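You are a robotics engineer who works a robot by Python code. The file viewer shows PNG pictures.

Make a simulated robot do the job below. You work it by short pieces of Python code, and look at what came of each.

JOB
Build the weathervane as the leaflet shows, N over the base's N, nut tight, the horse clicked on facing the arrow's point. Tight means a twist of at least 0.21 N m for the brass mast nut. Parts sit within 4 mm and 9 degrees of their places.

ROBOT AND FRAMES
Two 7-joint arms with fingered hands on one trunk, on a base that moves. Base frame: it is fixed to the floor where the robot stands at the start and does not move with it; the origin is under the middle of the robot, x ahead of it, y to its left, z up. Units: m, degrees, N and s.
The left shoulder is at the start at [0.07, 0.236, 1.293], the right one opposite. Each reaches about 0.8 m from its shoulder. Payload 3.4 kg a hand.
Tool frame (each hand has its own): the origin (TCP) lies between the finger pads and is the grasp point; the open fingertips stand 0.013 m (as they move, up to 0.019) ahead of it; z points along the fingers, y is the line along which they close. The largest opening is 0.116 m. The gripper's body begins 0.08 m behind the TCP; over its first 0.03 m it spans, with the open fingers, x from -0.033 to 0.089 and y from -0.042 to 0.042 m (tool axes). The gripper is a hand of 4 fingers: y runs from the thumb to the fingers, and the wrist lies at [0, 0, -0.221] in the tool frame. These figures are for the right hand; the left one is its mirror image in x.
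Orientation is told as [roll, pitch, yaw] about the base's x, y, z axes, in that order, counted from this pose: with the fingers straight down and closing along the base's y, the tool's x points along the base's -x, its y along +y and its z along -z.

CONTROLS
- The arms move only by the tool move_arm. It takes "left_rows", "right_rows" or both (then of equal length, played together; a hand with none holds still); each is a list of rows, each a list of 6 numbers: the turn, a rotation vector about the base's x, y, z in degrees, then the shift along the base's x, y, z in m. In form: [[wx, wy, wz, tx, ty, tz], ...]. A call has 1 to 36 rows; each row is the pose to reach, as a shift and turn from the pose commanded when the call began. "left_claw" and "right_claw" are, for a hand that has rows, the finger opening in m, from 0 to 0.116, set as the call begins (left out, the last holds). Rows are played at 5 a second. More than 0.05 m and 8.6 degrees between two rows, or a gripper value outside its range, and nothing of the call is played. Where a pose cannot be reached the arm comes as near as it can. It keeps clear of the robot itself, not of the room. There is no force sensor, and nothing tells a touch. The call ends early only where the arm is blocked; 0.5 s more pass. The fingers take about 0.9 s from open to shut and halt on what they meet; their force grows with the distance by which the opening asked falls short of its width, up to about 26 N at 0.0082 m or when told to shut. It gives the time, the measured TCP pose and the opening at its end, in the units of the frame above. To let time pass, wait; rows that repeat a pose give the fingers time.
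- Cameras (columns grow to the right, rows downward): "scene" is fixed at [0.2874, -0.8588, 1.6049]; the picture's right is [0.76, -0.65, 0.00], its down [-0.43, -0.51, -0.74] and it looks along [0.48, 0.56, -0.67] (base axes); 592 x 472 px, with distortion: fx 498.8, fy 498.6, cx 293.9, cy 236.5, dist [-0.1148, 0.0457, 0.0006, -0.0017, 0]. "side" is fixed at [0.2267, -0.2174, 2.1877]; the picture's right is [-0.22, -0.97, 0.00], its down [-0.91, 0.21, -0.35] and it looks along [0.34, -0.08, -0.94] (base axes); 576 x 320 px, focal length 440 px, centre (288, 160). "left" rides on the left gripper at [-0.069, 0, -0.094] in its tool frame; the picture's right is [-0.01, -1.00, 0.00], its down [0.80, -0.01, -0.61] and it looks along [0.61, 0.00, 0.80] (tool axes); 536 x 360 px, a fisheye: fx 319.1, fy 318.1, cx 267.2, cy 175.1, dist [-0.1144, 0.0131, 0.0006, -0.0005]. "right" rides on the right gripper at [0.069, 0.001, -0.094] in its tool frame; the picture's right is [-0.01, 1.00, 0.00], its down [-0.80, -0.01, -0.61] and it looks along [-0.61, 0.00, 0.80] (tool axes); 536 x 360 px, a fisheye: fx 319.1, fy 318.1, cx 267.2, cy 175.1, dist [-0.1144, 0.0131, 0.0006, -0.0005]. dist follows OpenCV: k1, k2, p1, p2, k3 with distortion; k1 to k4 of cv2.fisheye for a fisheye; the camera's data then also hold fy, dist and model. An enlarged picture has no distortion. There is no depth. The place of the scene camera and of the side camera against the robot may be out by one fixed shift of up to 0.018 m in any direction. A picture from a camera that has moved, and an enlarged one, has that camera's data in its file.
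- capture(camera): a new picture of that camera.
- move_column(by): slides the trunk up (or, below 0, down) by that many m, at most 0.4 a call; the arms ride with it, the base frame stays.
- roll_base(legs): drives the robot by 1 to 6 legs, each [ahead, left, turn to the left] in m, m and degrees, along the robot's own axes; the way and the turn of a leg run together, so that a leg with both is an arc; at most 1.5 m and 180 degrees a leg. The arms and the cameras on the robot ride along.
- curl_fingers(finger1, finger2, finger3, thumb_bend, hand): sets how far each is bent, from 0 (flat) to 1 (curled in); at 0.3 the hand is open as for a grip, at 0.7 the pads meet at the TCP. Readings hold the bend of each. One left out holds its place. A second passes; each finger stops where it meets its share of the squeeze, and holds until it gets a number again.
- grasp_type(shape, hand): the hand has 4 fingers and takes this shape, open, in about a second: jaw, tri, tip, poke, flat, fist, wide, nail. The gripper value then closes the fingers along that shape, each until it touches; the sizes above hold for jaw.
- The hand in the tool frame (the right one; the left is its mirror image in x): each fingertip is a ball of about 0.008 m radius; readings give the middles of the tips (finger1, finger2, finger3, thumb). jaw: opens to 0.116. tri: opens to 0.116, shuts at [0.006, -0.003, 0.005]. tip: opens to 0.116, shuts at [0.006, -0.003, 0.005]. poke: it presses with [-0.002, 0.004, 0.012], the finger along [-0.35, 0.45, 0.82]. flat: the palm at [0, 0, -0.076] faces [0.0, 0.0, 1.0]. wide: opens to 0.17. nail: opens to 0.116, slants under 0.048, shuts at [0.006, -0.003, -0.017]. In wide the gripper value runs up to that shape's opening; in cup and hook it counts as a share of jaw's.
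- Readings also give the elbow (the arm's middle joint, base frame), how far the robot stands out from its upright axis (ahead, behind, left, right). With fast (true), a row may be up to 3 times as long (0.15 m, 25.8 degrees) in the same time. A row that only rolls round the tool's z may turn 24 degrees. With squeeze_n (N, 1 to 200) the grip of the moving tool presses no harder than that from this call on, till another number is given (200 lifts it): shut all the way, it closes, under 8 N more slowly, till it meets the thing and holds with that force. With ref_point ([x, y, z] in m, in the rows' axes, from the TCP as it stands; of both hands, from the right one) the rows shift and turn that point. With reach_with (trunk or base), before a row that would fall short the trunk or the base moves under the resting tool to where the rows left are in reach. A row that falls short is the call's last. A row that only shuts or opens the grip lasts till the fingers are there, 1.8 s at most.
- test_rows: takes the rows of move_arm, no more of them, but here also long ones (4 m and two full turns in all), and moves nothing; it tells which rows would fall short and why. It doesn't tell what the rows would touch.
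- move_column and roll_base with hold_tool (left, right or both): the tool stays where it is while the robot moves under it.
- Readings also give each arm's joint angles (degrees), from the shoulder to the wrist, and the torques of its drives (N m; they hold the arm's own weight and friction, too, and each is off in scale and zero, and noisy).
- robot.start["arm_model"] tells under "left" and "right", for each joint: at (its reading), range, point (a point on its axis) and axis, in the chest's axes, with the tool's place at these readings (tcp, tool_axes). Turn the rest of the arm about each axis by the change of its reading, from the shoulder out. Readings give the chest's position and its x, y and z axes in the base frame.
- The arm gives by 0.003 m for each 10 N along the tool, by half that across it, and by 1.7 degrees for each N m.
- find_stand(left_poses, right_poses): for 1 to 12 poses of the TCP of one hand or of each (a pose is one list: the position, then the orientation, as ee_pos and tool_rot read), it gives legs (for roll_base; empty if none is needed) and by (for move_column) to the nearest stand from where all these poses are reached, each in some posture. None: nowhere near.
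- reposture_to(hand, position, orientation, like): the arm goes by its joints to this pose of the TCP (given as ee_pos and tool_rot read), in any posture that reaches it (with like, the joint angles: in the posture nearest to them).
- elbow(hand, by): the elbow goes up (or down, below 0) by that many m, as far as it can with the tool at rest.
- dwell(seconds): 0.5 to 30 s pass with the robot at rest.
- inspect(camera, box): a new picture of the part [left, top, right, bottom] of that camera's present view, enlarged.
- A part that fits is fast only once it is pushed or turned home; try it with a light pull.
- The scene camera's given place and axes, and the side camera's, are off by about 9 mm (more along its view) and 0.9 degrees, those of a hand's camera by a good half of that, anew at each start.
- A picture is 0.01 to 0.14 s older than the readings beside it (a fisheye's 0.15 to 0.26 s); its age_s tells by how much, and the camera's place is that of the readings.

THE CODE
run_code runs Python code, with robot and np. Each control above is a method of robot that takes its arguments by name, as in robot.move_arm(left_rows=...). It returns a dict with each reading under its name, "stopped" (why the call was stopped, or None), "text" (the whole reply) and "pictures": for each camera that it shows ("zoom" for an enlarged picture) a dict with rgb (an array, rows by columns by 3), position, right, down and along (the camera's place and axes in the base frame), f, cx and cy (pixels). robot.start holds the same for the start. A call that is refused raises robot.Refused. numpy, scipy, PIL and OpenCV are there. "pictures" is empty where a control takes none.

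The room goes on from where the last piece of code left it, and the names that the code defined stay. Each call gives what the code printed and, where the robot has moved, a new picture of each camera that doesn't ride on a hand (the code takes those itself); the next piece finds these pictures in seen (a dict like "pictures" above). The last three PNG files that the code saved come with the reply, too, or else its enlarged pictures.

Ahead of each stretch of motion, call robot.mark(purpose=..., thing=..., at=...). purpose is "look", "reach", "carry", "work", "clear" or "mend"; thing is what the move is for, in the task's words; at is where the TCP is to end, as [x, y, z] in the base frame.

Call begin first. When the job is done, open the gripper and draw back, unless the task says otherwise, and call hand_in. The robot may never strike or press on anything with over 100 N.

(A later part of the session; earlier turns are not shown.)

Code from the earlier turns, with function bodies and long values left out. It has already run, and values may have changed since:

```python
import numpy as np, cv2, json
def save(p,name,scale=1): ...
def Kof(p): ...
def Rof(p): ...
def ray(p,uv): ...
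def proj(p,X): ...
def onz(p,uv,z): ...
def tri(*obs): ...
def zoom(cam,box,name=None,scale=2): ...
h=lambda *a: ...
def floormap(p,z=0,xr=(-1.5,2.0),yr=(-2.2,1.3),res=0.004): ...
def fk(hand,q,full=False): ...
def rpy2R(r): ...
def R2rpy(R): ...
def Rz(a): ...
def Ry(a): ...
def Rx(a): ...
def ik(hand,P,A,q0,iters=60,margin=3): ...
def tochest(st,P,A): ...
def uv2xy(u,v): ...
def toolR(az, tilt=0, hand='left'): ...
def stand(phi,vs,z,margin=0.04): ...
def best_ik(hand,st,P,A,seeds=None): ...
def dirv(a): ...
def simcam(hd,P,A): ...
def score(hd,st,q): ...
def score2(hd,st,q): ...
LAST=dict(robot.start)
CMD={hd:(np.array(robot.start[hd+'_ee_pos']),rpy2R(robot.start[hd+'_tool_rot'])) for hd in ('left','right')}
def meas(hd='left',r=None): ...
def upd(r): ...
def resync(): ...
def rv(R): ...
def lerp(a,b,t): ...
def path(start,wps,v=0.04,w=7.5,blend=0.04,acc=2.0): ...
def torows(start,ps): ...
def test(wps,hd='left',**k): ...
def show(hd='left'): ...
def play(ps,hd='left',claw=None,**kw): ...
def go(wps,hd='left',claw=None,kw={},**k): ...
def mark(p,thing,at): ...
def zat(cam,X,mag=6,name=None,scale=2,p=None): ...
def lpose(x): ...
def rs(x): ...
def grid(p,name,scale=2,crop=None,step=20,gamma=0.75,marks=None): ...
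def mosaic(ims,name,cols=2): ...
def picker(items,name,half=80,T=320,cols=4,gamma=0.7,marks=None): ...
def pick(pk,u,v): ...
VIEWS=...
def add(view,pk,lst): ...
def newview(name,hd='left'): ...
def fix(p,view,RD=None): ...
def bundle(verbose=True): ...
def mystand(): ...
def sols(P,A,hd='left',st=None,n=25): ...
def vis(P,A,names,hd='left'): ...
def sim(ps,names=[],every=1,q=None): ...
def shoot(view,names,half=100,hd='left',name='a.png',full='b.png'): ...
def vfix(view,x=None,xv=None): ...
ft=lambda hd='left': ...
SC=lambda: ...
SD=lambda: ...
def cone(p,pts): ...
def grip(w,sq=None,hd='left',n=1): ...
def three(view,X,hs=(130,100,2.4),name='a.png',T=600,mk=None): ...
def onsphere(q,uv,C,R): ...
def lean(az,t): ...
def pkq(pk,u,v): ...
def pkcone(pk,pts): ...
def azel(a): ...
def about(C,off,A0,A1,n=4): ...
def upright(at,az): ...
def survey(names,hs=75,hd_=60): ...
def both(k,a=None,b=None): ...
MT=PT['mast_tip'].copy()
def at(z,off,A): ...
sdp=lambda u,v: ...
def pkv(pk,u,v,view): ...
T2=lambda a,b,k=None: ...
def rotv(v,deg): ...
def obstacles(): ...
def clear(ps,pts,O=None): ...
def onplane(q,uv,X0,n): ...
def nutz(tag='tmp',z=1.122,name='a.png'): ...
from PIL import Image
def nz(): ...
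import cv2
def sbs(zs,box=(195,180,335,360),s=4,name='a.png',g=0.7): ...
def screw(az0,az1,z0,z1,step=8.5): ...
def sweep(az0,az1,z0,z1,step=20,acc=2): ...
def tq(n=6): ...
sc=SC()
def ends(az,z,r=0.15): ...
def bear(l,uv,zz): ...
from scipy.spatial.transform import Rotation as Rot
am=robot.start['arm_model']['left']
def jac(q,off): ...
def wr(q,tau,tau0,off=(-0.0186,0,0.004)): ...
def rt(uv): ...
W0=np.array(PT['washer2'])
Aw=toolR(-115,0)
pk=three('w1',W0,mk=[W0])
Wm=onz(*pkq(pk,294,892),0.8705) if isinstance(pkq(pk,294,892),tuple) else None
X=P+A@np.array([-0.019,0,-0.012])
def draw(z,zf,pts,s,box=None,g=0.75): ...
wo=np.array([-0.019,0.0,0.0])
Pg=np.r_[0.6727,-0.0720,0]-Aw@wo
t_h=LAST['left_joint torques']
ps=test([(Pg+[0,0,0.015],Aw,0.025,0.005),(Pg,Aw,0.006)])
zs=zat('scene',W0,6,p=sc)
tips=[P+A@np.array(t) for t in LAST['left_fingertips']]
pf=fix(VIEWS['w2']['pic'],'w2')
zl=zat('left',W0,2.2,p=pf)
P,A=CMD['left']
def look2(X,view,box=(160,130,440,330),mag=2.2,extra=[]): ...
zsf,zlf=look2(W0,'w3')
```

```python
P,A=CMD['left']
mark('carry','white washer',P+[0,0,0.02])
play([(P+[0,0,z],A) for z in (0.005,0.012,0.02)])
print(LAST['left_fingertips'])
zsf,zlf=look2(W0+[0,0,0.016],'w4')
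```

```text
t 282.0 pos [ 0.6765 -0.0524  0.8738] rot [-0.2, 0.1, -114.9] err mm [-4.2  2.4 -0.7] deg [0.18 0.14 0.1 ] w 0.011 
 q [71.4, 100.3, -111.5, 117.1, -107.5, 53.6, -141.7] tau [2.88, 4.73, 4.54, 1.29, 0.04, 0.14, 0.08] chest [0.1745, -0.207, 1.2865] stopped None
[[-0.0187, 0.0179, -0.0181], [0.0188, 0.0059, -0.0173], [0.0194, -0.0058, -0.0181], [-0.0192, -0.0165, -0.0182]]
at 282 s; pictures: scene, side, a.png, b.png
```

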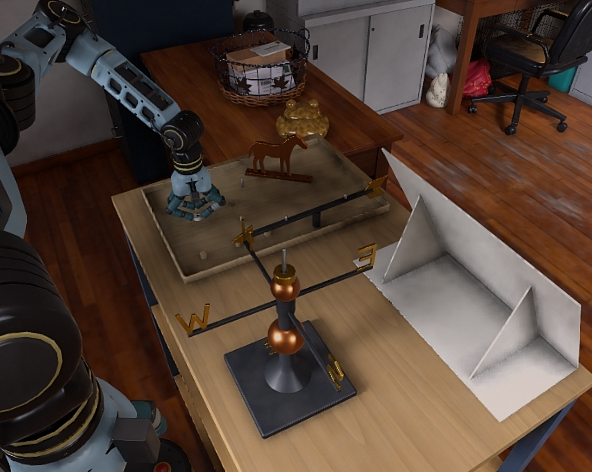

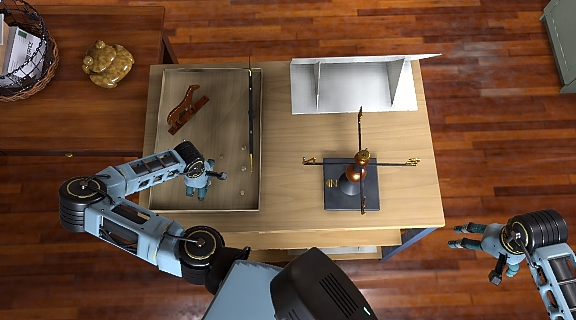

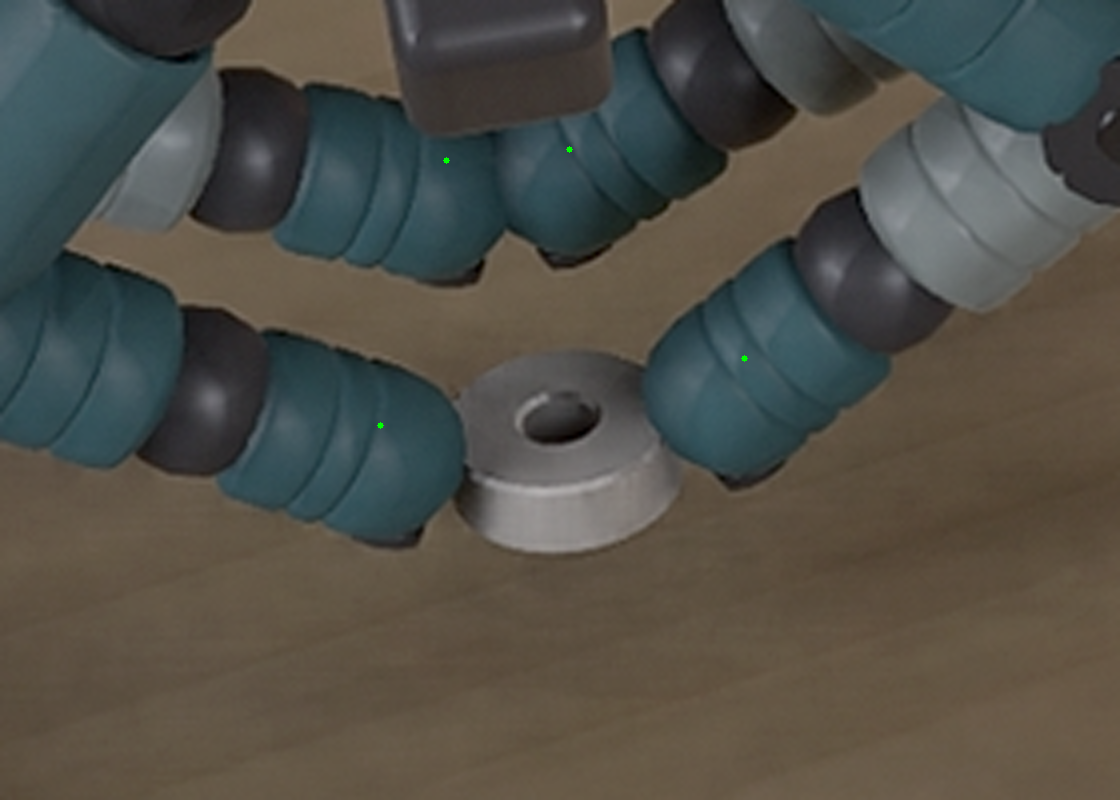

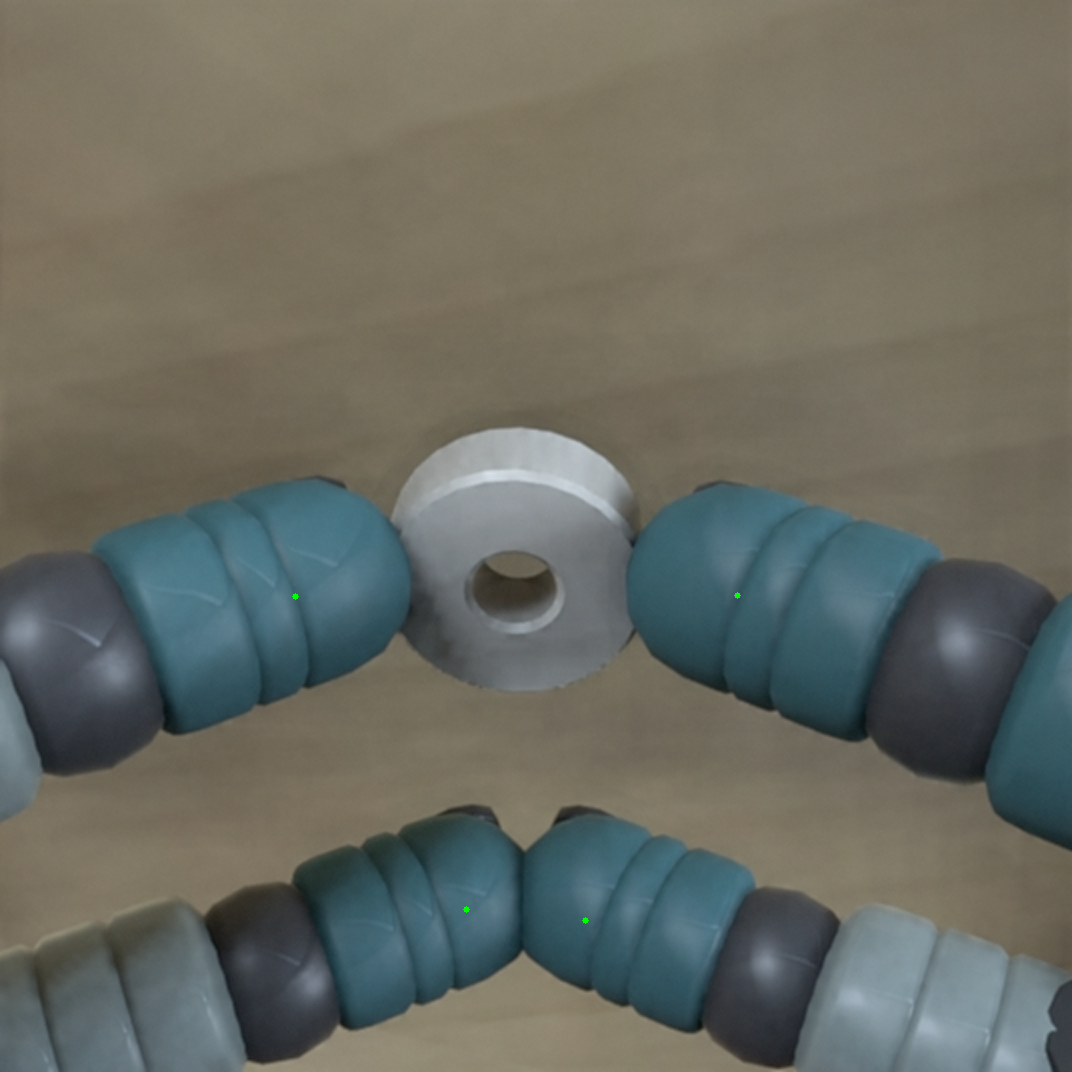

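```python
import time
za=zat('left',W0+[0,0,0.016],4,p=fix(VIEWS['w4']['pic'],'w4'))
time.sleep(2.5)
zb=zat('left',W0+[0,0,0.016],4,p=fix(VIEWS['w4']['pic'],'w4'))
Image.fromarray(np.hstack([za['rgb'],zb['rgb'],np.clip(128+3*(zb['rgb'].astype(int)-za['rgb']),0,255).astype(np.uint8)])).save('a.png')
print(za['rgb'].shape)
```

```text
(536, 536, 3)
at 282 s; pictures: a.png
```

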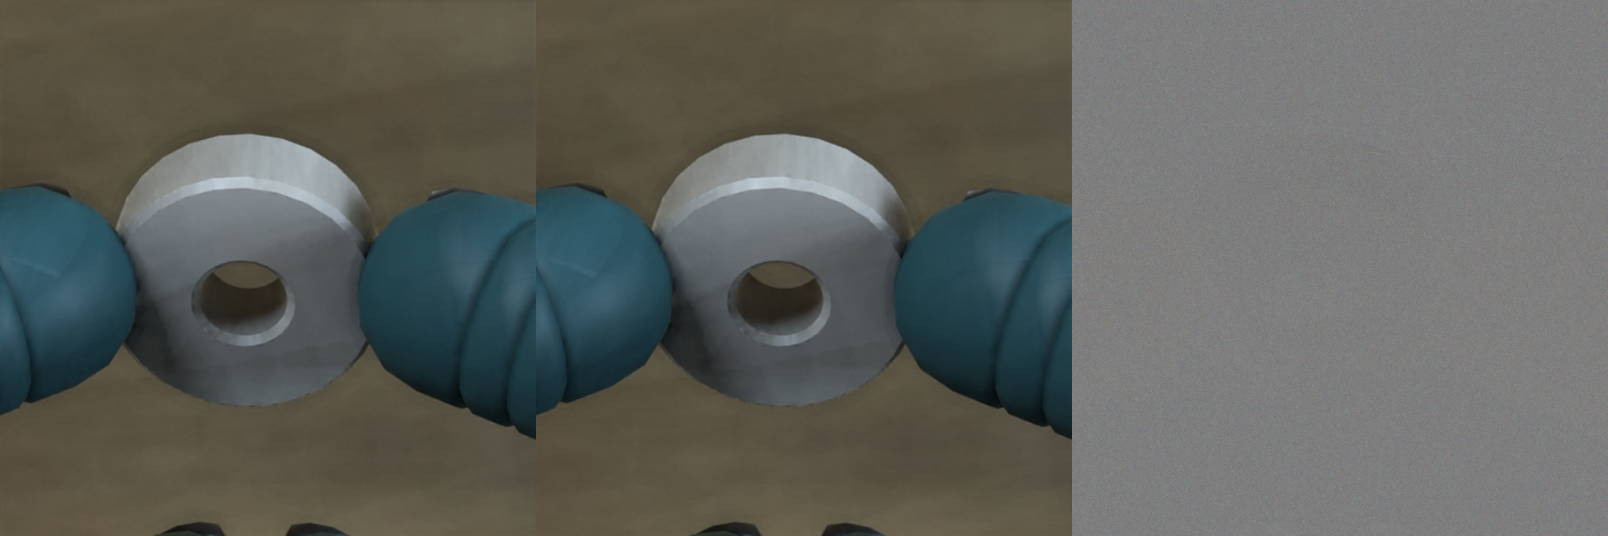

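```python
wb=np.array([-0.0178,0.0005,-0.0063])   # washer bottom centre in the tool frame
Am=toolR(-129,0)
Ph=at(1.1587+0.009,wb,Am)
P,A=CMD['left']
wps=[(P+[0,0,0.07],A,0.02,0.03),(np.r_[0.635,-0.27,1.16],toolR(-122,0)),(Ph+[0,0,0.03],Am,0.035,0.02),(Ph,Am,0.012)]
ps=test(wps,v=0.035,acc=3.0)
print([np.round(p[0],3).tolist() for p in ps])
mark('carry','white washer',Ph)
play(ps)
print(LAST['left_fingertips'])
zsf,zlf=look2(MT+[0,0,0.008],'w5',box=(156,138,436,338),mag=3,extra=[MT])
```

```text
24 rows: every row is in reach
left fingertips at the last pose, as now bent (base frame): [[0.584, -0.514, 1.179], [0.599, -0.477, 1.179], [0.59, -0.47, 1.179], [0.558, -0.493, 1.18]]
[[0.681, -0.055, 0.878], [0.681, -0.055, 0.888], [0.681, -0.055, 0.904], [0.681, -0.055, 0.924], [0.679, -0.063, 0.948], [0.675, -0.083, 0.972], [0.67, -0.106, 0.996], [0.665, -0.13, 1.02], [0.66, -0.154, 1.044], [0.655, -0.178, 1.068], [0.65, -0.202, 1.092], [0.644, -0.225, 1.115], [0.639, -0.25, 1.139], [0.633, -0.278, 1.157], [0.626, -0.31, 1.166], [0.619, -0.343, 1.17], [0.611, -0.376, 1.175], [0.604, -0.409, 1.18], [0.597, -0.442, 1.184], [0.59, -0.474, 1.189], [0.586, -0.49, 1.179], [0.586, -0.491, 1.169], [0.586, -0.491, 1.163], [0.586, -0.491, 1.161]]
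t 288.0 pos [ 0.5827 -0.4876  1.1607] rot [-0.3, 0.1, -128.9] err mm [-3.2  3.  -0.7] deg [0.27 0.17 0.1 ] w 0.0 
 q [99.2, 21.8, -85.0, 84.1, -82.3, 99.3, -114.4] tau [12.76, 1.71, 5.98, -0.14, -0.01, 0.09, 0.13] chest [0.1753, -0.2101, 1.2883] stopped None
[[-0.019, 0.0061, -0.0168], [0.019, 0.0064, -0.0154], [0.0186, -0.0064, -0.0162], [-0.0199, -0.0059, -0.0179]]
at 288 s; pictures: scene, side, a.png, b.png
```

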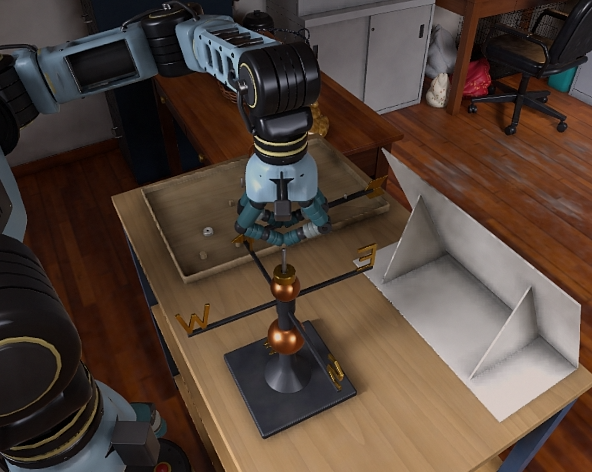

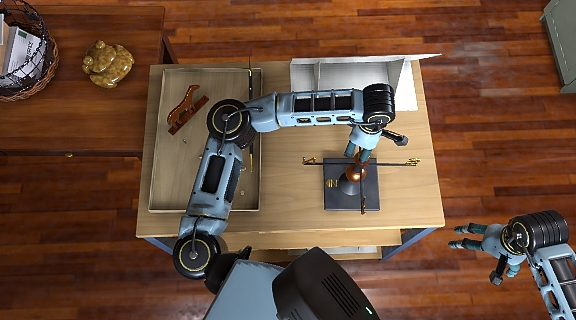

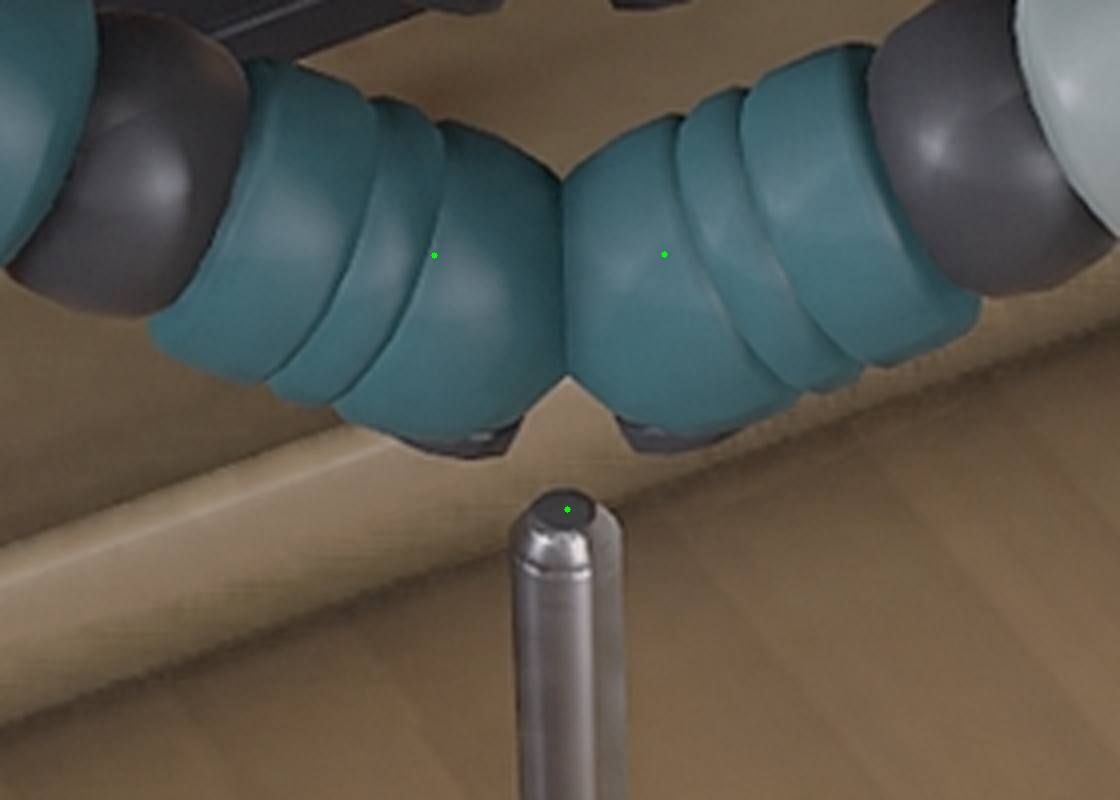

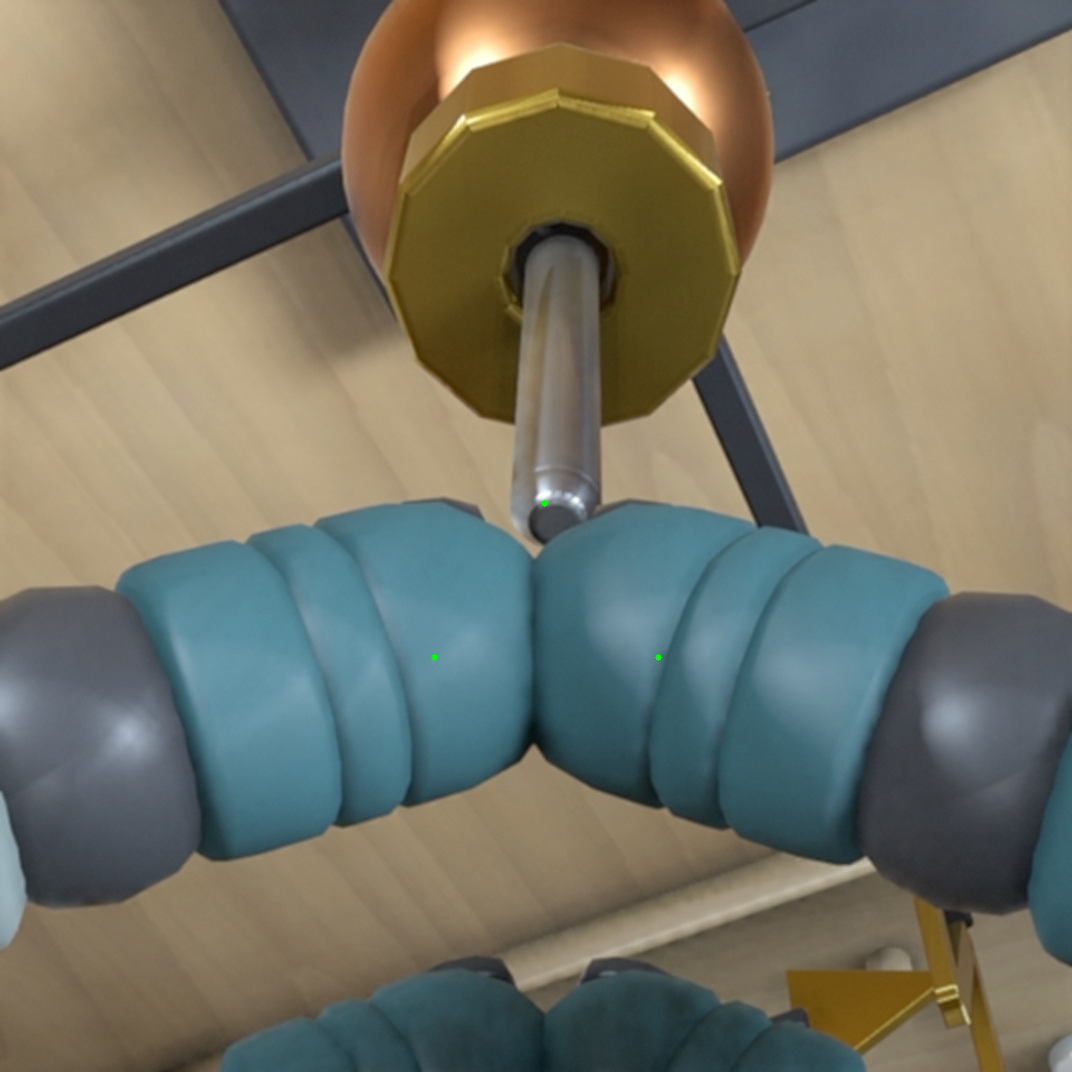

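```python
sc=SC(); sd=SD()
Wg=onz(sc,(208,230),0.8705); print(Wg)
zs=zat('scene',Wg,6,p=sc); zsf=fix(zs,'scene')
Image.fromarray(draw(zs,zsf,[Wg],2)).save('a.png')
print(toolR(0,60).round(3), toolR(0,-60).round(3))
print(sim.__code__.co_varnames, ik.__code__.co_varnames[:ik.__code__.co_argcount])
```

```text
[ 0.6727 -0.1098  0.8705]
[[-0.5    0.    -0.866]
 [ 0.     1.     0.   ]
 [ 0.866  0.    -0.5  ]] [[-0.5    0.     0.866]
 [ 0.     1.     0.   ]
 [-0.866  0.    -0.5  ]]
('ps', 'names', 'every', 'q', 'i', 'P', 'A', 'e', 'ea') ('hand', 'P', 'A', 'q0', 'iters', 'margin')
at 288 s; pictures: a.png
```

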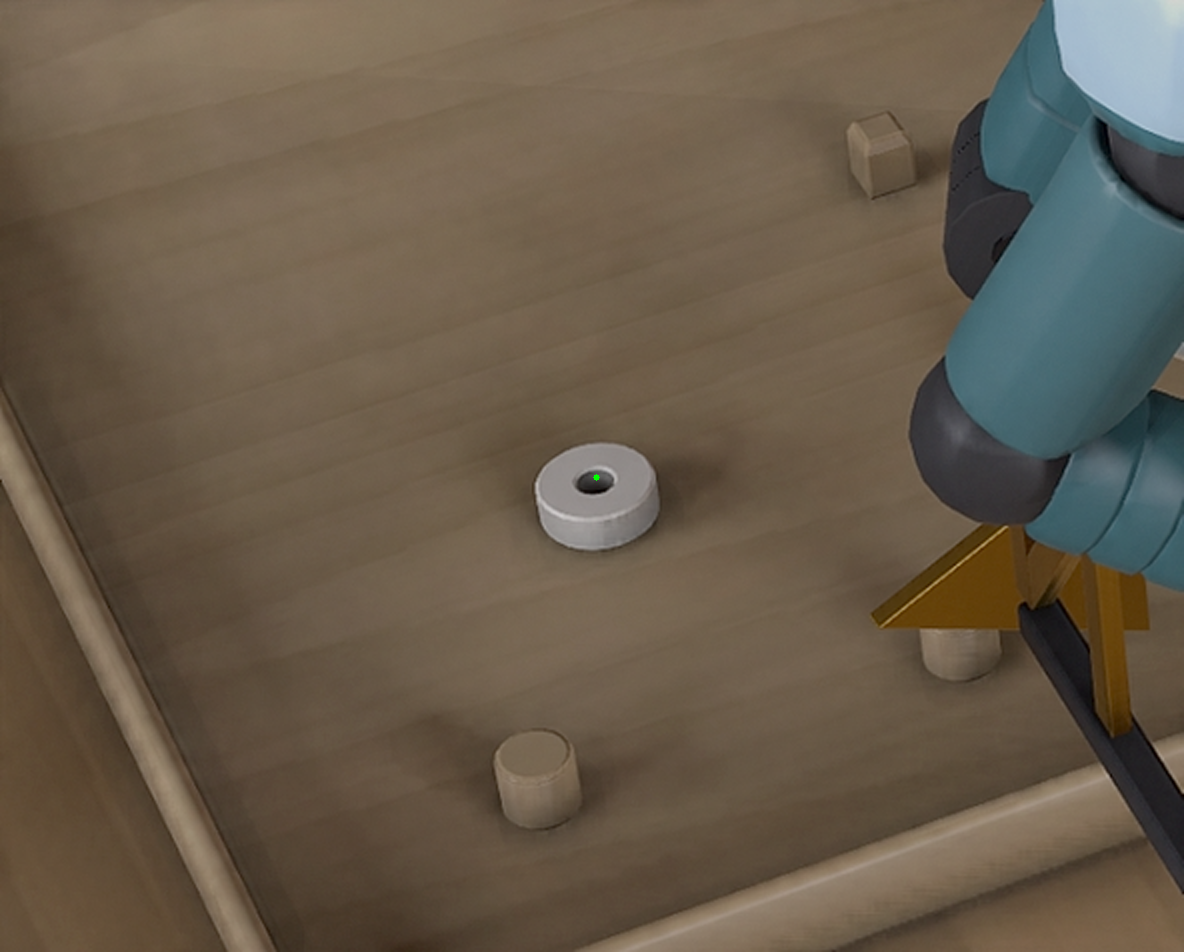

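```python
W0=onz(zsf,(595/2,481/2),0.8705); print(W0)
for uv in [(150,211),(259,211),(261,68),(162,68)]: print(onz(sd,uv,0.885).round(3))
lo=np.array([0.019,0,0.004])
def iks(P,A,seeds):
    out=[]
    for q0 in seeds:
        Pc,Ac=tochest(P,A,mystand()) if tochest.__code__.co_argcount==3 else tochest(P,A,*mystand())
        q,e,ea=ik('left',Pc,Ac,np.array(q0,float))
        out.append((np.round(q).tolist(),round(e,4),round(ea,1)))
    return out
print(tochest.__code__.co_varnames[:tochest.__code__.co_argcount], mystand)
```

```text
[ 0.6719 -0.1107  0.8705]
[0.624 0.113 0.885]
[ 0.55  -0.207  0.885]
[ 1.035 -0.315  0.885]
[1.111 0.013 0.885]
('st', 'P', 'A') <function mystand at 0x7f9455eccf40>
at 288 s; pictures: none, as the robot has not moved
```

```python
def trace(ps,q=None):
    q=np.array(LAST['left_joint angles'],float) if q is None else np.array(q,float)
    Q=[];E=[]
    st=mystand()
    for P,A in ps:
        Pc,Ac=tochest(st,P,A)
        q,e,ea=ik('left',Pc,Ac,q); Q.append(q.copy()); E.append((e,ea))
    return np.array(Q),np.array(E)
P,A=CMD['left']
for az in (-160,-130,-110,-90,-70,-50,-30,-10):
    A1=toolR(az,-66); Pg=W0+[0,0,0]-A1@lo
    ps=path(CMD['left'],[(P+[0,0,0.03],A),(np.r_[0.65,-0.2,1.15],toolR((az-129)/2,-33)),(Pg+[0,0,0.08],A1),(Pg,A1)])
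    Q,E=trace(ps)
    print('pick',az,len(ps),Q[-1].round(),E.max(0).round(3),'min',Q.min(0).round(),'max',Q.max(0).round())
for az in (-190,-160,-130,-110,-90,-70,-50,-30,-10):
    A1=toolR(az,-66); Pg=at(1.125,lo,A1)
    ps=path(CMD['left'],[(Pg+[0,0,0.08],A1),(Pg,A1)])
    Q,E=trace(ps)
    print('place',az,len(ps),Q[-1].round(),E.max(0).round(3),'min',Q.min(0).round(),'max',Q.max(0).round())
```

```text
pick -160 17 [  36.   43.  -36.   17.  -80.  112. -169.] [ 0.059 75.602] min [   9.   20.  -98.   17.  -80.   90. -169.] max [ 112.   92.   -0.  113.  -45.  112. -119.]
pick -130 17 [ 167.  143. -144.   56.  -90.  112. -169.] [ 0.078 51.777] min [  80.   20. -144.   56.  -90.   81. -169.] max [ 167.  143.  -71.  118.  -51.  112. -119.]
pick -110 17 [ 162.  144. -144.   75.  -81.  100. -169.] [ 0.042 26.263] min [  81.   20. -144.   75.  -81.   73. -169.] max [ 162.  144.  -71.  122.  -53.  102. -117.]
pick -90 17 [ 144.  144. -144.   90.  -70.   75. -169.] [ 0.042 15.842] min [  82.   20. -144.   80.  -73.   61. -169.] max [ 144.  144.  -71.  127.  -57.   92. -113.]
pick -70 18 [ 131.  144. -144.  104.  -63.   48. -169.] [0.068 8.058] min [  81.   20. -144.   80.  -75.   42. -169.] max [ 131.  144.  -71.  134.  -59.   92. -109.]
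pick -50 19 [ 123.  144. -144.  118.  -64.   21. -169.] [0.124 9.405] min [  76.   20. -144.   80.  -77.   15. -169.] max [ 123.  144.  -71.  141.  -59.   92. -103.]
pick -30 20 [ 125.  144. -144.  139. -155.    2. -121.] [ 0.285 65.473] min [  64.   20. -144.   80. -161.    2. -121.] max [125. 144. -69. 141. -70.  92. -64.]
pick -10 22 [ 134.  144. -144.  141. -161.   29.  -71.] [ 0.274 33.75 ] min [  72.   20. -144.   80. -161.   29. -119.] max [134. 144. -67. 141. -70.  92. -38.]
place -190 15 [  83.   -4.  -58.    5.  -64.  112. -169.] [ 0.056 43.175] min [  83.   -5.  -97.    5.  -72.   91. -169.] max [ 107.   24.  -58.   81.  -55.  112. -120.]
place -160 13 [  62.   20.  -43.   59.  -65.  101. -169.] [0.    1.127] min [  62.   20.  -97.   59.  -73.   87. -169.] max [ 107.   31.  -43.   82.  -56.  101. -119.]
place -130 13 [  44.   36.  -36.   95.  -74.   70. -144.] [0. 0.] min [  44.   22.  -97.   82.  -74.   68. -144.] max [ 107.   43.  -36.   96.  -66.   91. -118.]
place -110 13 [  54.   55.  -58.  114.  -82.   37. -119.] [0. 0.] min [  54.   22.  -97.   82.  -82.   37. -119.] max [ 107.   56.  -58.  114.  -73.   91. -110.]
place -90 14 [  48.   54.  -56.  127. -131.   39.  -67.] [0. 0.] min [  48.   22.  -97.   82. -131.   37. -117.] max [108.  58. -56. 128. -73.  90. -60.]
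place -70 15 [  59.   50.  -71.  133. -161.   59.  -28.] [0.007 2.032] min [  59.   22.  -97.   83. -161.   58. -117.] max [108.  52. -71. 134. -74.  90. -23.]
place -50 17 [ 111.   29. -119.  131. -157.   78.   23.] [0. 0.] min [ 103.   22. -119.   83. -157.   69. -116.] max [112.  44. -89. 132. -74.  90.  23.]
place -30 19 [ 122.    6. -124.  120. -132.   88.   43.] [0. 0.] min [ 108.    6. -124.   82. -132.   75. -116.] max [127.  37. -93. 124. -74.  91.  43.]
place -10 21 [ 121.   -6. -123.  104. -113.   97.   48.] [0. 0.] min [ 108.   -6. -123.   82. -114.   78. -116.] max [130.  32. -96. 117. -74.  97.  48.]
at 288 s; pictures: none, as the robot has not moved
```

```python
rng=np.random.default_rng(0)
RG=np.array(am['range'],float)
st=mystand()
def fkp(q):
    pts=np.array(am['point'],float); ax=np.array(am['axis'],float); tcp=np.array(am['tcp'],float)
    for i in range(7):
        R=Rot.from_rotvec(ax[i]/np.linalg.norm(ax[i])*np.radians(q[i]-am['at'][i])).as_matrix()
        for j in range(i+1,7):
            pts[j]=pts[i]+R@(pts[j]-pts[i]); ax[j]=R@ax[j]
        tcp=pts[i]+R@(tcp-pts[i])
    C=np.array(LAST['chest axes']).T; c=np.array(LAST['chest position'])
    return (C@np.vstack([pts,tcp]).T).T+c
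print(fkp(LAST['left_joint angles']).round(3), LAST['left_elbow'], LAST['left_ee_pos'])
def allik(P,A,n=25):
    Pc,Ac=tochest(st,P,A); S=[]
    for k in range(n):
        q0=RG[:,0]+rng.random(7)*(RG[:,1]-RG[:,0])
        q,e,ea=ik('left',Pc,Ac,q0)
        if e<0.001 and ea<0.5: S.append(q)
    return np.array(S)
t=time.time()
for az in (-130,-90,-60,-30,0,30,60,90,180):
    A1=toolR(az,-66); Pg=W0-A1@lo
    S=allik(Pg,A1,20)
    print('az',az,len(S))
    if len(S):
        m=np.minimum(S-RG[:,0],RG[:,1]-S).min(1)
        for i in np.argsort(-m)[:4]: print('   ',S[i].round(),m[i].round(),fkp(S[i])[3].round(2))
print(time.time()-t)
```

```text
[[ 0.338 -0.126  1.288]
 [ 0.382 -0.076  1.288]
 [ 0.458 -0.102  1.301]
 [ 0.627 -0.191  1.333]
 [ 0.631 -0.29   1.353]
 [ 0.58  -0.487  1.385]
 [ 0.58  -0.487  1.33 ]
 [ 0.58  -0.487  1.164]] [0.6276, -0.1918, 1.3321] [0.5827, -0.4876, 1.1607]
az -130 3
    [  50.   72. -108.   57.   -7.   85.  124.] 30.0 [0.61 0.06 1.21]
    [  8.  69. -44.  57. -33.  90. 136.] 25.0 [0.57 0.09 1.17]
    [  -5.   54.   -4.   57.  120. -100.  -35.] 15.0 [0.54 0.08 1.13]
az -90 9
    [-29.  21.  41.  88. 101. -84.  -9.] 31.0 [0.38 0.08 1.06]
    [-24.  16.  45.  88.  94. -90.  -8.] 25.0 [0.38 0.05 1.05]
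    [-24.  15.  46.  88.  93. -91.  -8.] 24.0 [0.38 0.05 1.04]
    [-49.  49.  21.  88. -39.  58. 155.] 17.0 [0.44 0.16 1.16]
az -60 12
    [ -5.  93. -75. 107.  80.  53.  77.] 37.0 [0.57 0.13 1.28]
    [  5.  93. -85. 107.  79.  52.  77.] 37.0 [0.57 0.13 1.28]
    [ 16.  93. -95. 107.  79.  52.  77.] 37.0 [0.56 0.13 1.28]
    [  29.   94. -108.  107. -102.  -51. -102.] 37.0 [0.56 0.13 1.27]
az -30 14
    [-14.  86. -66. 120. 118.  68.  52.] 24.0 [0.56 0.13 1.24]
    [  7.  87. -87. 120. 119.  69.  52.] 24.0 [0.57 0.12 1.24]
    [  17.   87.  -98.  120.  -61.  -70. -128.] 24.0 [0.57 0.12 1.24]
    [  29.   86. -111.  120.  -60.  -70. -127.] 24.0 [0.57 0.12 1.25]
az 0 9
    [  -9.   70.  -62.  123.  -38.  -91. -142.] 21.0 [0.54 0.11 1.17]
    [  15.   72.  -87.  123.  -33.  -95. -136.] 20.0 [0.57 0.09 1.18]
    [  24.   72.  -98.  123.  -31.  -96. -134.] 19.0 [0.58 0.09 1.19]
    [  27.   72. -100.  123.  -31.  -97. -133.] 18.0 [0.58 0.08 1.19]
az 30 5
    [-31.   3.  -6. 115. 113.  76.   0.] 26.0 [0.3  0.01 1.04]
    [-31.  -3.  -3. 115. 110.  72.  -2.] 20.0 [ 0.28 -0.01  1.04]
    [-31.  -6.  -1. 115. 108.  69.  -2.] 17.0 [ 0.27 -0.02  1.04]
    [  73.   45. -141.  115. -151.  111.   82.] 4.0 [ 0.64 -0.07  1.21]
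az 60 6
    [-10.  -7.  -0.  98. 108.  99.   6.] 16.0 [ 0.35 -0.09  1.02]
    [-10.  -4.  -2.  98. 110. 101.   6.] 14.0 [ 0.35 -0.08  1.01]
    [  80.   35. -140.   98. -114.  104.   91.] 7.0 [ 0.65 -0.12  1.23]
    [  74.   39. -132.   98. -120.  109.   88.] 6.0 [ 0.64 -0.1   1.21]
az 90 10
    [  75.   36. -129.   77.  -95.  107.   89.] 8.0 [ 0.64 -0.12  1.21]
    [  13.  -15.   22.   77.  -81. -110. -164.] 5.0 [ 0.41 -0.18  1.03]
    [ 14. -18.  25.  77.  95. 107.  15.] 5.0 [ 0.4  -0.19  1.04]
    [  71.   38. -123.   77.   80. -110.  -91.] 5.0 [ 0.64 -0.1   1.2 ]
az 180 0
7.904390335083008
at 288 s; pictures: none, as the robot has not moved
```

```python
def chain(azp,azm,tl=-66,n1=None,verbose=True):
    P,A=CMD['left']
    A1=toolR(azp,tl); Pg=W0-A1@lo
    A2=toolR(azm,tl); Pm=at(1.125,lo,A2)
    w1=[(P+[0,0,0.03],A),(np.r_[0.72,-0.27,1.15],toolR(azp*0.7-129*0.3,tl*0.25)),(Pg+[0.02,0,0.12],toolR(azp,tl*0.7)),(Pg+[0,0,0.04],A1),(Pg,A1)]
    w2=[(Pg+[0,0,0.06],A1),(np.r_[0.72,-0.30,1.14],toolR((azp+azm)/2,tl)),(Pm+[0.01,0.02,0.08],A2),(Pm,A2)]
    ps=path(CMD['left'],w1+w2,v=0.075,w=15,acc=1.0)
    r=robot.test_rows(left_rows=torows(CMD['left'],ps[:36]))
    print(azp,azm,len(ps),r['text'][:420].replace('\n',' | '))
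    return r
r=chain(-60,-110)
print(r.keys())
for a,b in [(-50,-110),(-40,-100),(-70,-120),(-30,-30),(-45,-45),(-60,-80)]: chain(a,b)
```

```text
-60 -110 18 left hand would fall short: row 9, 10 (row 9: joint 2, 7 at its end (1 is at the shoulder); short by 0.035 m and 6.0 degrees; another posture of the arm reaches the last pose; with reach_with the robot looks for a place from which the rows are in reach) | left fingertips at the last pose, as now bent (base frame): [[0.579, -0.5, 1.169], [0.584, -0.487, 1.133], [0.573, -0.483, 1.133], [0.568, -0.496, 1.169]]
dict_keys(['stopped', 'text', 'left hand would fall short', 'left fingertips at the last pose, as now bent (base frame)', 'pictures'])
-50 -110 18 every row is in reach | left fingertips at the last pose, as now bent (base frame): [[0.579, -0.5, 1.169], [0.584, -0.487, 1.133], [0.573, -0.483, 1.133], [0.568, -0.496, 1.169]]
-40 -100 19 left hand would fall short: row 8, 9, 10, 11 (row 8: joint 4 at its end (1 is at the shoulder); short by 0.059 m and 12.0 degrees; another posture of the arm reaches the last pose; with reach_with the robot looks for a place from which the rows are in reach) | left fingertips at the last pose, as now bent (base frame): [[0.579, -0.499, 1.169], [0.581, -0.485, 1.133], [0.569, -0.483, 1.133], [0.567, -0.497, 1.169]]
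-70 -120 18 left hand would fall short: row 9, 10 (row 9: joint 2, 7 at its end (1 is at the shoulder); short by 0.04 m and 7.0 degrees; another posture of the arm reaches the last pose; with reach_with the robot looks for a place from which the rows are in reach) | left fingertips at the last pose, as now bent (base frame): [[0.579, -0.501, 1.169], [0.586, -0.489, 1.133], [0.576, -0.483, 1.133], [0.569, -0.495, 1.169]]
-30 -30 19 left hand would fall short: row 8, 9, 10, 11, 12, 13, 14, 15, 16, 17, 18, 19 (row 8: joint 4 at its end (1 is at the shoulder); short by 0.065 m and 13.0 degrees; another posture of the arm reaches the last pose; with reach_with the robot looks for a place from which the rows are in reach) | left fingertips at the last pose, as now bent (base frame): [[0.571, -0.495, 1.169], [0.559, -0.488, 1.133], [0.553, -0.498, 1.13
-45 -45 18 left hand would fall short: row 9, 12, 13, 14, 15, 16, 17, 18 (row 9: joint 3 at its end (1 is at the shoulder); short by 0.036 m and 6.0 degrees; another posture of the arm reaches the last pose; with reach_with the robot looks for a place from which the rows are in reach) | left fingertips at the last pose, as now bent (base frame): [[0.573, -0.495, 1.169], [0.563, -0.485, 1.133], [0.555, -0.494, 1.133], [0.564, -0.5
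-60 -80 18 left hand would fall short: row 9, 10 (row 9: joint 2, 7 at its end (1 is at the shoulder); short by 0.036 m and 6.0 degrees; another posture of the arm reaches the last pose; with reach_with the robot looks for a place from which the rows are in reach) | left fingertips at the last pose, as now bent (base frame): [[0.577, -0.497, 1.169], [0.575, -0.483, 1.133], [0.563, -0.485, 1.133], [0.565, -0.499, 1.169]]
at 288 s; pictures: scene, side
```

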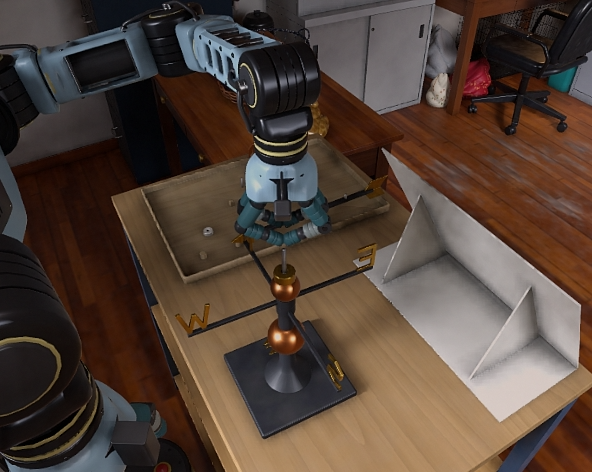

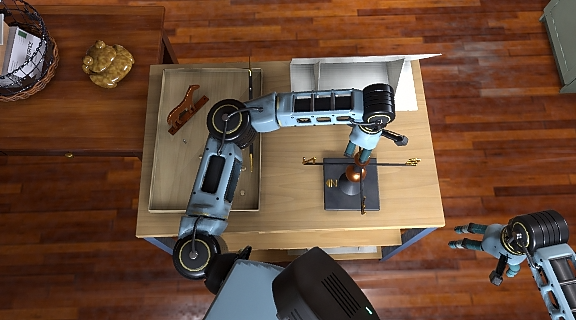

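```python
def fkfull(q):
    pts=np.array(am['point'],float); ax=np.array(am['axis'],float); tcp=np.array(am['tcp'],float); T=np.array(am['tool_axes'],float).T.copy()
    for i in range(7):
        R=Rot.from_rotvec(ax[i]/np.linalg.norm(ax[i])*np.radians(q[i]-am['at'][i])).as_matrix()
        pts[i+1:]=pts[i]+(pts[i+1:]-pts[i])@R.T; ax[i+1:]=ax[i+1:]@R.T
        tcp=pts[i]+R@(tcp-pts[i]); T=R@T
    J=np.c_[np.cross(ax,tcp-pts),ax].T
    return tcp,T,J,pts
def ik2(P,A,q,dz=0,it=40,k=0.3):
    C=np.array(LAST['chest axes']).T; c=np.array(LAST['chest position'])+[0,0,dz]
    Pc=C.T@(P-c); Ac=C.T@A; q=np.array(q,float)
    mid=RG.mean(1); hw=(RG[:,1]-RG[:,0])/2
    for i in range(it):
        x,T,J,pts=fkfull(q)
        e=np.r_[Pc-x,0.2*Rot.from_matrix(Ac@T.T).as_rotvec()]; J=J*np.r_[1,1,1,.2,.2,.2][:,None]
        Jp=J.T@np.linalg.inv(J@J.T+1e-4*np.eye(6))
        u=(q-mid)/hw; g=-u**7
        dq=Jp@e+(np.eye(7)-Jp@J)@g*k*(i<it-8)*0.1
        dq*=min(1,0.2/np.abs(dq).max())
        q=np.clip(q+np.degrees(dq),RG[:,0],RG[:,1])
    x,T,J,pts=fkfull(q)
    return q,np.linalg.norm(Pc-x),np.degrees(np.linalg.norm(Rot.from_matrix(Ac@T.T).as_rotvec())),C@pts[3]+c
def trace2(ps,q,dz=0,show=0):
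    Q=[];E=[];EL=[]
    for P,A in ps:
        q,e,ea,el=ik2(P,A,q,dz,it=20); Q.append(q); E.append((e,ea)); EL.append(el)
    Q=np.array(Q);E=np.array(E);EL=np.array(EL)
    m=np.minimum(Q-RG[:,0],RG[:,1]-Q)
    print('  err',E.max(0).round(3),'margin',m.min(0).round(),'end',Q[-1].round(),'elbow',EL[-1].round(2),'min|j6|',np.abs(Q[:,5]).min().round())
    if show: 
        for i in range(0,len(Q),show): print('     ',ps[i][0].round(3),Q[i].round(),EL[i].round(2))
    return Q
tl=-66
for dz in (0,0.14):
  for azp,azm,bx in [(-55,-55,0.76),(-50,-40,0.80),(-60,-70,0.74),(-55,-55,0.66)]:
    A1=toolR(azp,tl); Pg=W0-A1@lo; A2=toolR(azm,tl); Pm=at(1.125,lo,A2)
    q0=ik2(Pg,A1,[25,90,-105,112,-90,-57,-110],dz)[0]
    ps=path((Pg,A1),[(Pg+[0,0,0.05],A1),(np.r_[bx,-0.31,1.10],toolR((azp+azm)/2,tl)),(Pm+[0.0,0.0,0.07],A2),(Pm,A2)])
    print(dz,azp,azm,bx,q0.round()); trace2(ps,q0,dz)
```

```text
0 -55 -55 0.76 [  22.   93. -103.  110.  -94.  -54. -108.]
  err [0.01  1.288] margin [ 0.  0. 45.  2. 70. 43.  2.] end [ -66.  147.   58.  133.   20.  -72. -157.] elbow [ 0.64 -0.13  1.37] min|j6| 23.0
0 -50 -40 0.8 [  22.   92. -103.  113.  -87.  -56. -113.]
  err [ 0.    18.741] margin [52. 41. 26.  5. 77. 28.  0.] end [ 115.   18. -121.  127.   34.  -87. -147.] elbow [ 0.61 -0.19  1.39] min|j6| 31.0
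0 -60 -70 0.74 [  23.   94. -102.  108. -102.  -52. -103.]
  err [0.    0.054] margin [15.  0. 46.  3. 61. 64. 18.] end [ -51.  147.   41.  134.    8.  -48. -148.] elbow [ 0.62 -0.11  1.42] min|j6| 13.0
0 -55 -55 0.66 [  22.   93. -103.  110.  -94.  -54. -108.]
  err [ 0.078 21.65 ] margin [52. 37. 23.  0. 70. 44.  0.] end [ 116.   31. -124.  133.   21.  -71. -155.] elbow [ 0.63 -0.14  1.38] min|j6| 36.0
0.14 -55 -55 0.76 [  17.   63. -105.   73.  -93.  -62.  -99.]
  err [0.    0.305] margin [83. 53. 24. 13. 71. 40.  0.] end [  84.   30. -123.  120.   -6.  -74. -157.] elbow [ 0.64 -0.15  1.38] min|j6| 29.0
0.14 -50 -40 0.8 [  16.   63. -105.   76.  -86.  -63. -103.]
  err [0. 0.] margin [82. 44. 30. 16. 78. 22.  1.] end [  79.   21. -117.  114.    2.  -91. -154.] elbow [ 0.62 -0.19  1.36] min|j6| 35.0
0.14 -60 -70 0.74 [  17.   63. -106.   70.  -99.  -62.  -95.]
  err [0.   0.53] margin [78. 61. 19. 14. 64. 54.  0.] end [  88.   38. -128.  121.  -16.  -54. -157.] elbow [ 0.65 -0.11  1.4 ] min|j6| 19.0
0.14 -55 -55 0.66 [  17.   63. -105.   73.  -93.  -62.  -99.]
  err [0.    1.055] margin [83. 54. 25.  9. 71. 40.  0.] end [  82.   31. -122.  120.   -6.  -74. -158.] elbow [ 0.64 -0.15  1.38] min|j6| 44.0
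at 288 s; pictures: none, as the robot has not moved
```

```python
P,A=CMD['left']; qn=np.array(LAST['left_joint angles'],float)
for dz in (-0.15,-0.22,-0.3):
  for azp in (-90,-110,-130):
    azm=-125
    A1=toolR(azp,tl); Pg=W0-A1@lo; A2=toolR(azm,tl); Pm=at(1.125,lo,A2)
    print(dz,azp)
    q=qn
    for d in np.linspace(0,dz,6): q=ik2(P+[0,0,0.03],A,q,d,it=20)[0]
    ps=path((P+[0,0,0.03],A),[(np.r_[0.66,-0.28,1.16],toolR(-125,tl*0.8)),(Pg+[0,0,0.06],A1),(Pg,A1)])
    Q=trace2(ps,q,dz)
    ps=path((Pg,A1),[(Pg+[0,0,0.05],A1),(np.r_[0.66,-0.28,1.13],toolR((azp+azm)/2,tl)),(Pm+[0.0,0.0,0.07],A2),(Pm,A2)])
    trace2(ps,Q[-1],dz)
```

```text
-0.15 -90
  err [0.    0.361] margin [ 42.   1.  20.  24. 102.   6.   0.] end [ 128.  146. -127.  113.  -58.   74. -172.] elbow [0.38 0.16 0.99] min|j6| 68.0
  err [0. 0.] margin [ 39.   2.  21.  21. 107.  41.   1.] end [ 107.   53.  -94.   99.  -30.   48. -144.] elbow [ 0.65 -0.04  1.19] min|j6| 48.0
-0.15 -110
  err [0.    2.001] margin [17.  3. 15. 33. 96.  6.  0.] end [ 153.  144. -132.   99.  -68.  103. -172.] elbow [0.44 0.11 0.94] min|j6| 79.0
  err [0.    1.006] margin [19.  4. 15. 32. 98. 13.  0.] end [ 109.   53.  -98.   99.  -28.   47. -146.] elbow [ 0.65 -0.04  1.2 ] min|j6| 47.0
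-0.15 -130
  err [ 0.016 11.237] margin [ 2. 10.  3. 40. 95.  0.  0.] end [ 168.  137. -144.   86.  -69.  115. -172.] elbow [0.5  0.09 0.95] min|j6| 86.0
  err [0.015 9.786] margin [ 3. 11.  4. 41. 96.  0.  0.] end [ 109.   53.  -98.   99.  -28.   47. -146.] elbow [ 0.65 -0.04  1.2 ] min|j6| 47.0
-0.22 -90
  err [0.006 1.473] margin [ 33.   4.  31.  23. 112.   0.   8.] end [ 122.  143. -116.  119.  -52.   74. -164.] elbow [0.38 0.17 0.95] min|j6| 74.0
  err [0. 0.] margin [ 43.   5.  33.  21. 112.  39.  10.] end [ 110.   50.  -88.   93.  -32.   55. -136.] elbow [ 0.65 -0.06  1.14] min|j6| 55.0
-0.22 -110
  err [0.006 1.474] margin [ 33.  17.  24.  32. 115.   0.   0.] end [ 133.  130. -123.  105.  -49.   92. -172.] elbow [0.45 0.16 0.95] min|j6| 87.0
  err [0. 0.] margin [ 34.  17.  25.  33. 115.  21.   2.] end [ 114.   50.  -92.   93.  -29.   54. -138.] elbow [ 0.64 -0.05  1.15] min|j6| 54.0
-0.22 -130
  err [0.006 2.736] margin [  8.  19.   7.  32. 107.   0.   0.] end [ 162.  128. -140.   92.  -57.  115. -172.] elbow [0.51 0.11 0.91] min|j6| 92.0
  err [0.    0.755] margin [  9.  20.   8.  44. 109.   0.   0.] end [ 115.   49.  -94.   93.  -27.   54. -139.] elbow [ 0.64 -0.05  1.15] min|j6| 54.0
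-0.3 -90
  err [ 0.025 15.656] margin [ 27.   7.  39.  16. 107.   0.  23.] end [ 127.  140. -104.  121.  -50.   81. -149.] elbow [0.4  0.17 0.87] min|j6| 81.0
  err [0. 0.] margin [ 42.   8.  44.  22. 115.  33.  24.] end [ 115.   43.  -81.   81.  -34.   65. -129.] elbow [ 0.64 -0.08  1.08] min|j6| 65.0
-0.3 -110
  err [ 0.025 15.656] margin [ 27.  17.  37.  16. 107.   0.   9.] end [ 127.  125. -110.  107.  -41.   93. -163.] elbow [0.46 0.17 0.9 ] min|j6| 93.0
  err [0. 0.] margin [ 39.  22.  38.  36. 123.  20.  11.] end [ 117.   43.  -84.   81.  -31.   64. -130.] elbow [ 0.64 -0.08  1.09] min|j6| 64.0
-0.3 -130
  err [ 0.025 15.656] margin [ 27.  17.  24.  16. 107.   0.   0.] end [ 138.  112. -123.   95.  -37.  107. -172.] elbow [0.52 0.15 0.92] min|j6| 99.0
  err [0. 0.] margin [ 33.  35.  26.  48. 128.   7.   0.] end [ 120.   43.  -88.   81.  -28.   63. -132.] elbow [ 0.63 -0.08  1.1 ] min|j6| 63.0
at 288 s; pictures: none, as the robot has not moved
```

```python
tl=-65
azp=-58
A1=toolR(azp,tl); Pg=W0-A1@lo; Ph=Pg+[0,0,0.05]
qh=ik2(Ph,A1,[25,90,-105,112,-90,-57,-110])[0]; print(qh.round())
P,A=CMD['left']
C=np.array(LAST['chest axes']).T; c=np.array(LAST['chest position'])
def fkw(q):
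    x,T,J,pts=fkfull(q); return C@x+c,C@T,C@pts[3]+c
qm=ik2(np.r_[0.68,-0.27,1.19],toolR(-100,-15),[110,70,-100,115,-80,75,-115])[0]; print(qm.round())
for u in np.linspace(0,1,11):
    q=(1-u)*qm+u*qh; x,T,el=fkw(q); print(round(u,1),q.round(),x.round(3),np.round(azel(T[:,2]),0),el.round(2))
```

```text
[  24.  105. -101.  119. -100.  -47. -104.]
[ 115.   78.  -96.  116.  -72.   90. -109.]
0.0 [ 115.   78.  -96.  116.  -72.   90. -109.] [ 0.68 -0.27  1.19] [260. -75.] [0.61 0.07 1.32]
0.1 [ 106.   81.  -97.  116.  -75.   76. -109.] [ 0.692 -0.293  1.143] [260. -68.] [0.61 0.08 1.31]
0.2 [  97.   83.  -97.  116.  -78.   63. -108.] [ 0.703 -0.305  1.098] [264. -61.] [0.6  0.09 1.29]
0.3 [  88.   86.  -97.  117.  -80.   49. -108.] [ 0.712 -0.307  1.055] [269. -55.] [0.6  0.1  1.28]
0.4 [  79.   89.  -98.  117.  -83.   35. -107.] [ 0.719 -0.299  1.017] [275. -50.] [0.59 0.11 1.28]
0.5 [  70.   91.  -98.  117.  -86.   21. -106.] [ 0.723 -0.281  0.983] [280. -45.] [0.58 0.12 1.28]
0.6 [  61.   94.  -99.  118.  -89.    8. -106.] [ 0.722 -0.256  0.957] [286. -41.] [0.57 0.13 1.28]
0.7 [  52.   97.  -99.  118.  -91.   -6. -105.] [ 0.716 -0.224  0.938] [291. -37.] [0.56 0.13 1.29]
0.8 [  42.   99. -100.  118.  -94.  -20. -105.] [ 0.706 -0.189  0.929] [296. -33.] [0.55 0.14 1.3 ]
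0.9 [  33.  102. -100.  119.  -97.  -34. -104.] [ 0.692 -0.152  0.929] [299. -29.] [0.55 0.14 1.31]
1.0 [  24.  105. -101.  119. -100.  -47. -104.] [ 0.674 -0.114  0.939] [302. -25.] [0.54 0.14 1.32]
at 288 s; pictures: none, as the robot has not moved
```

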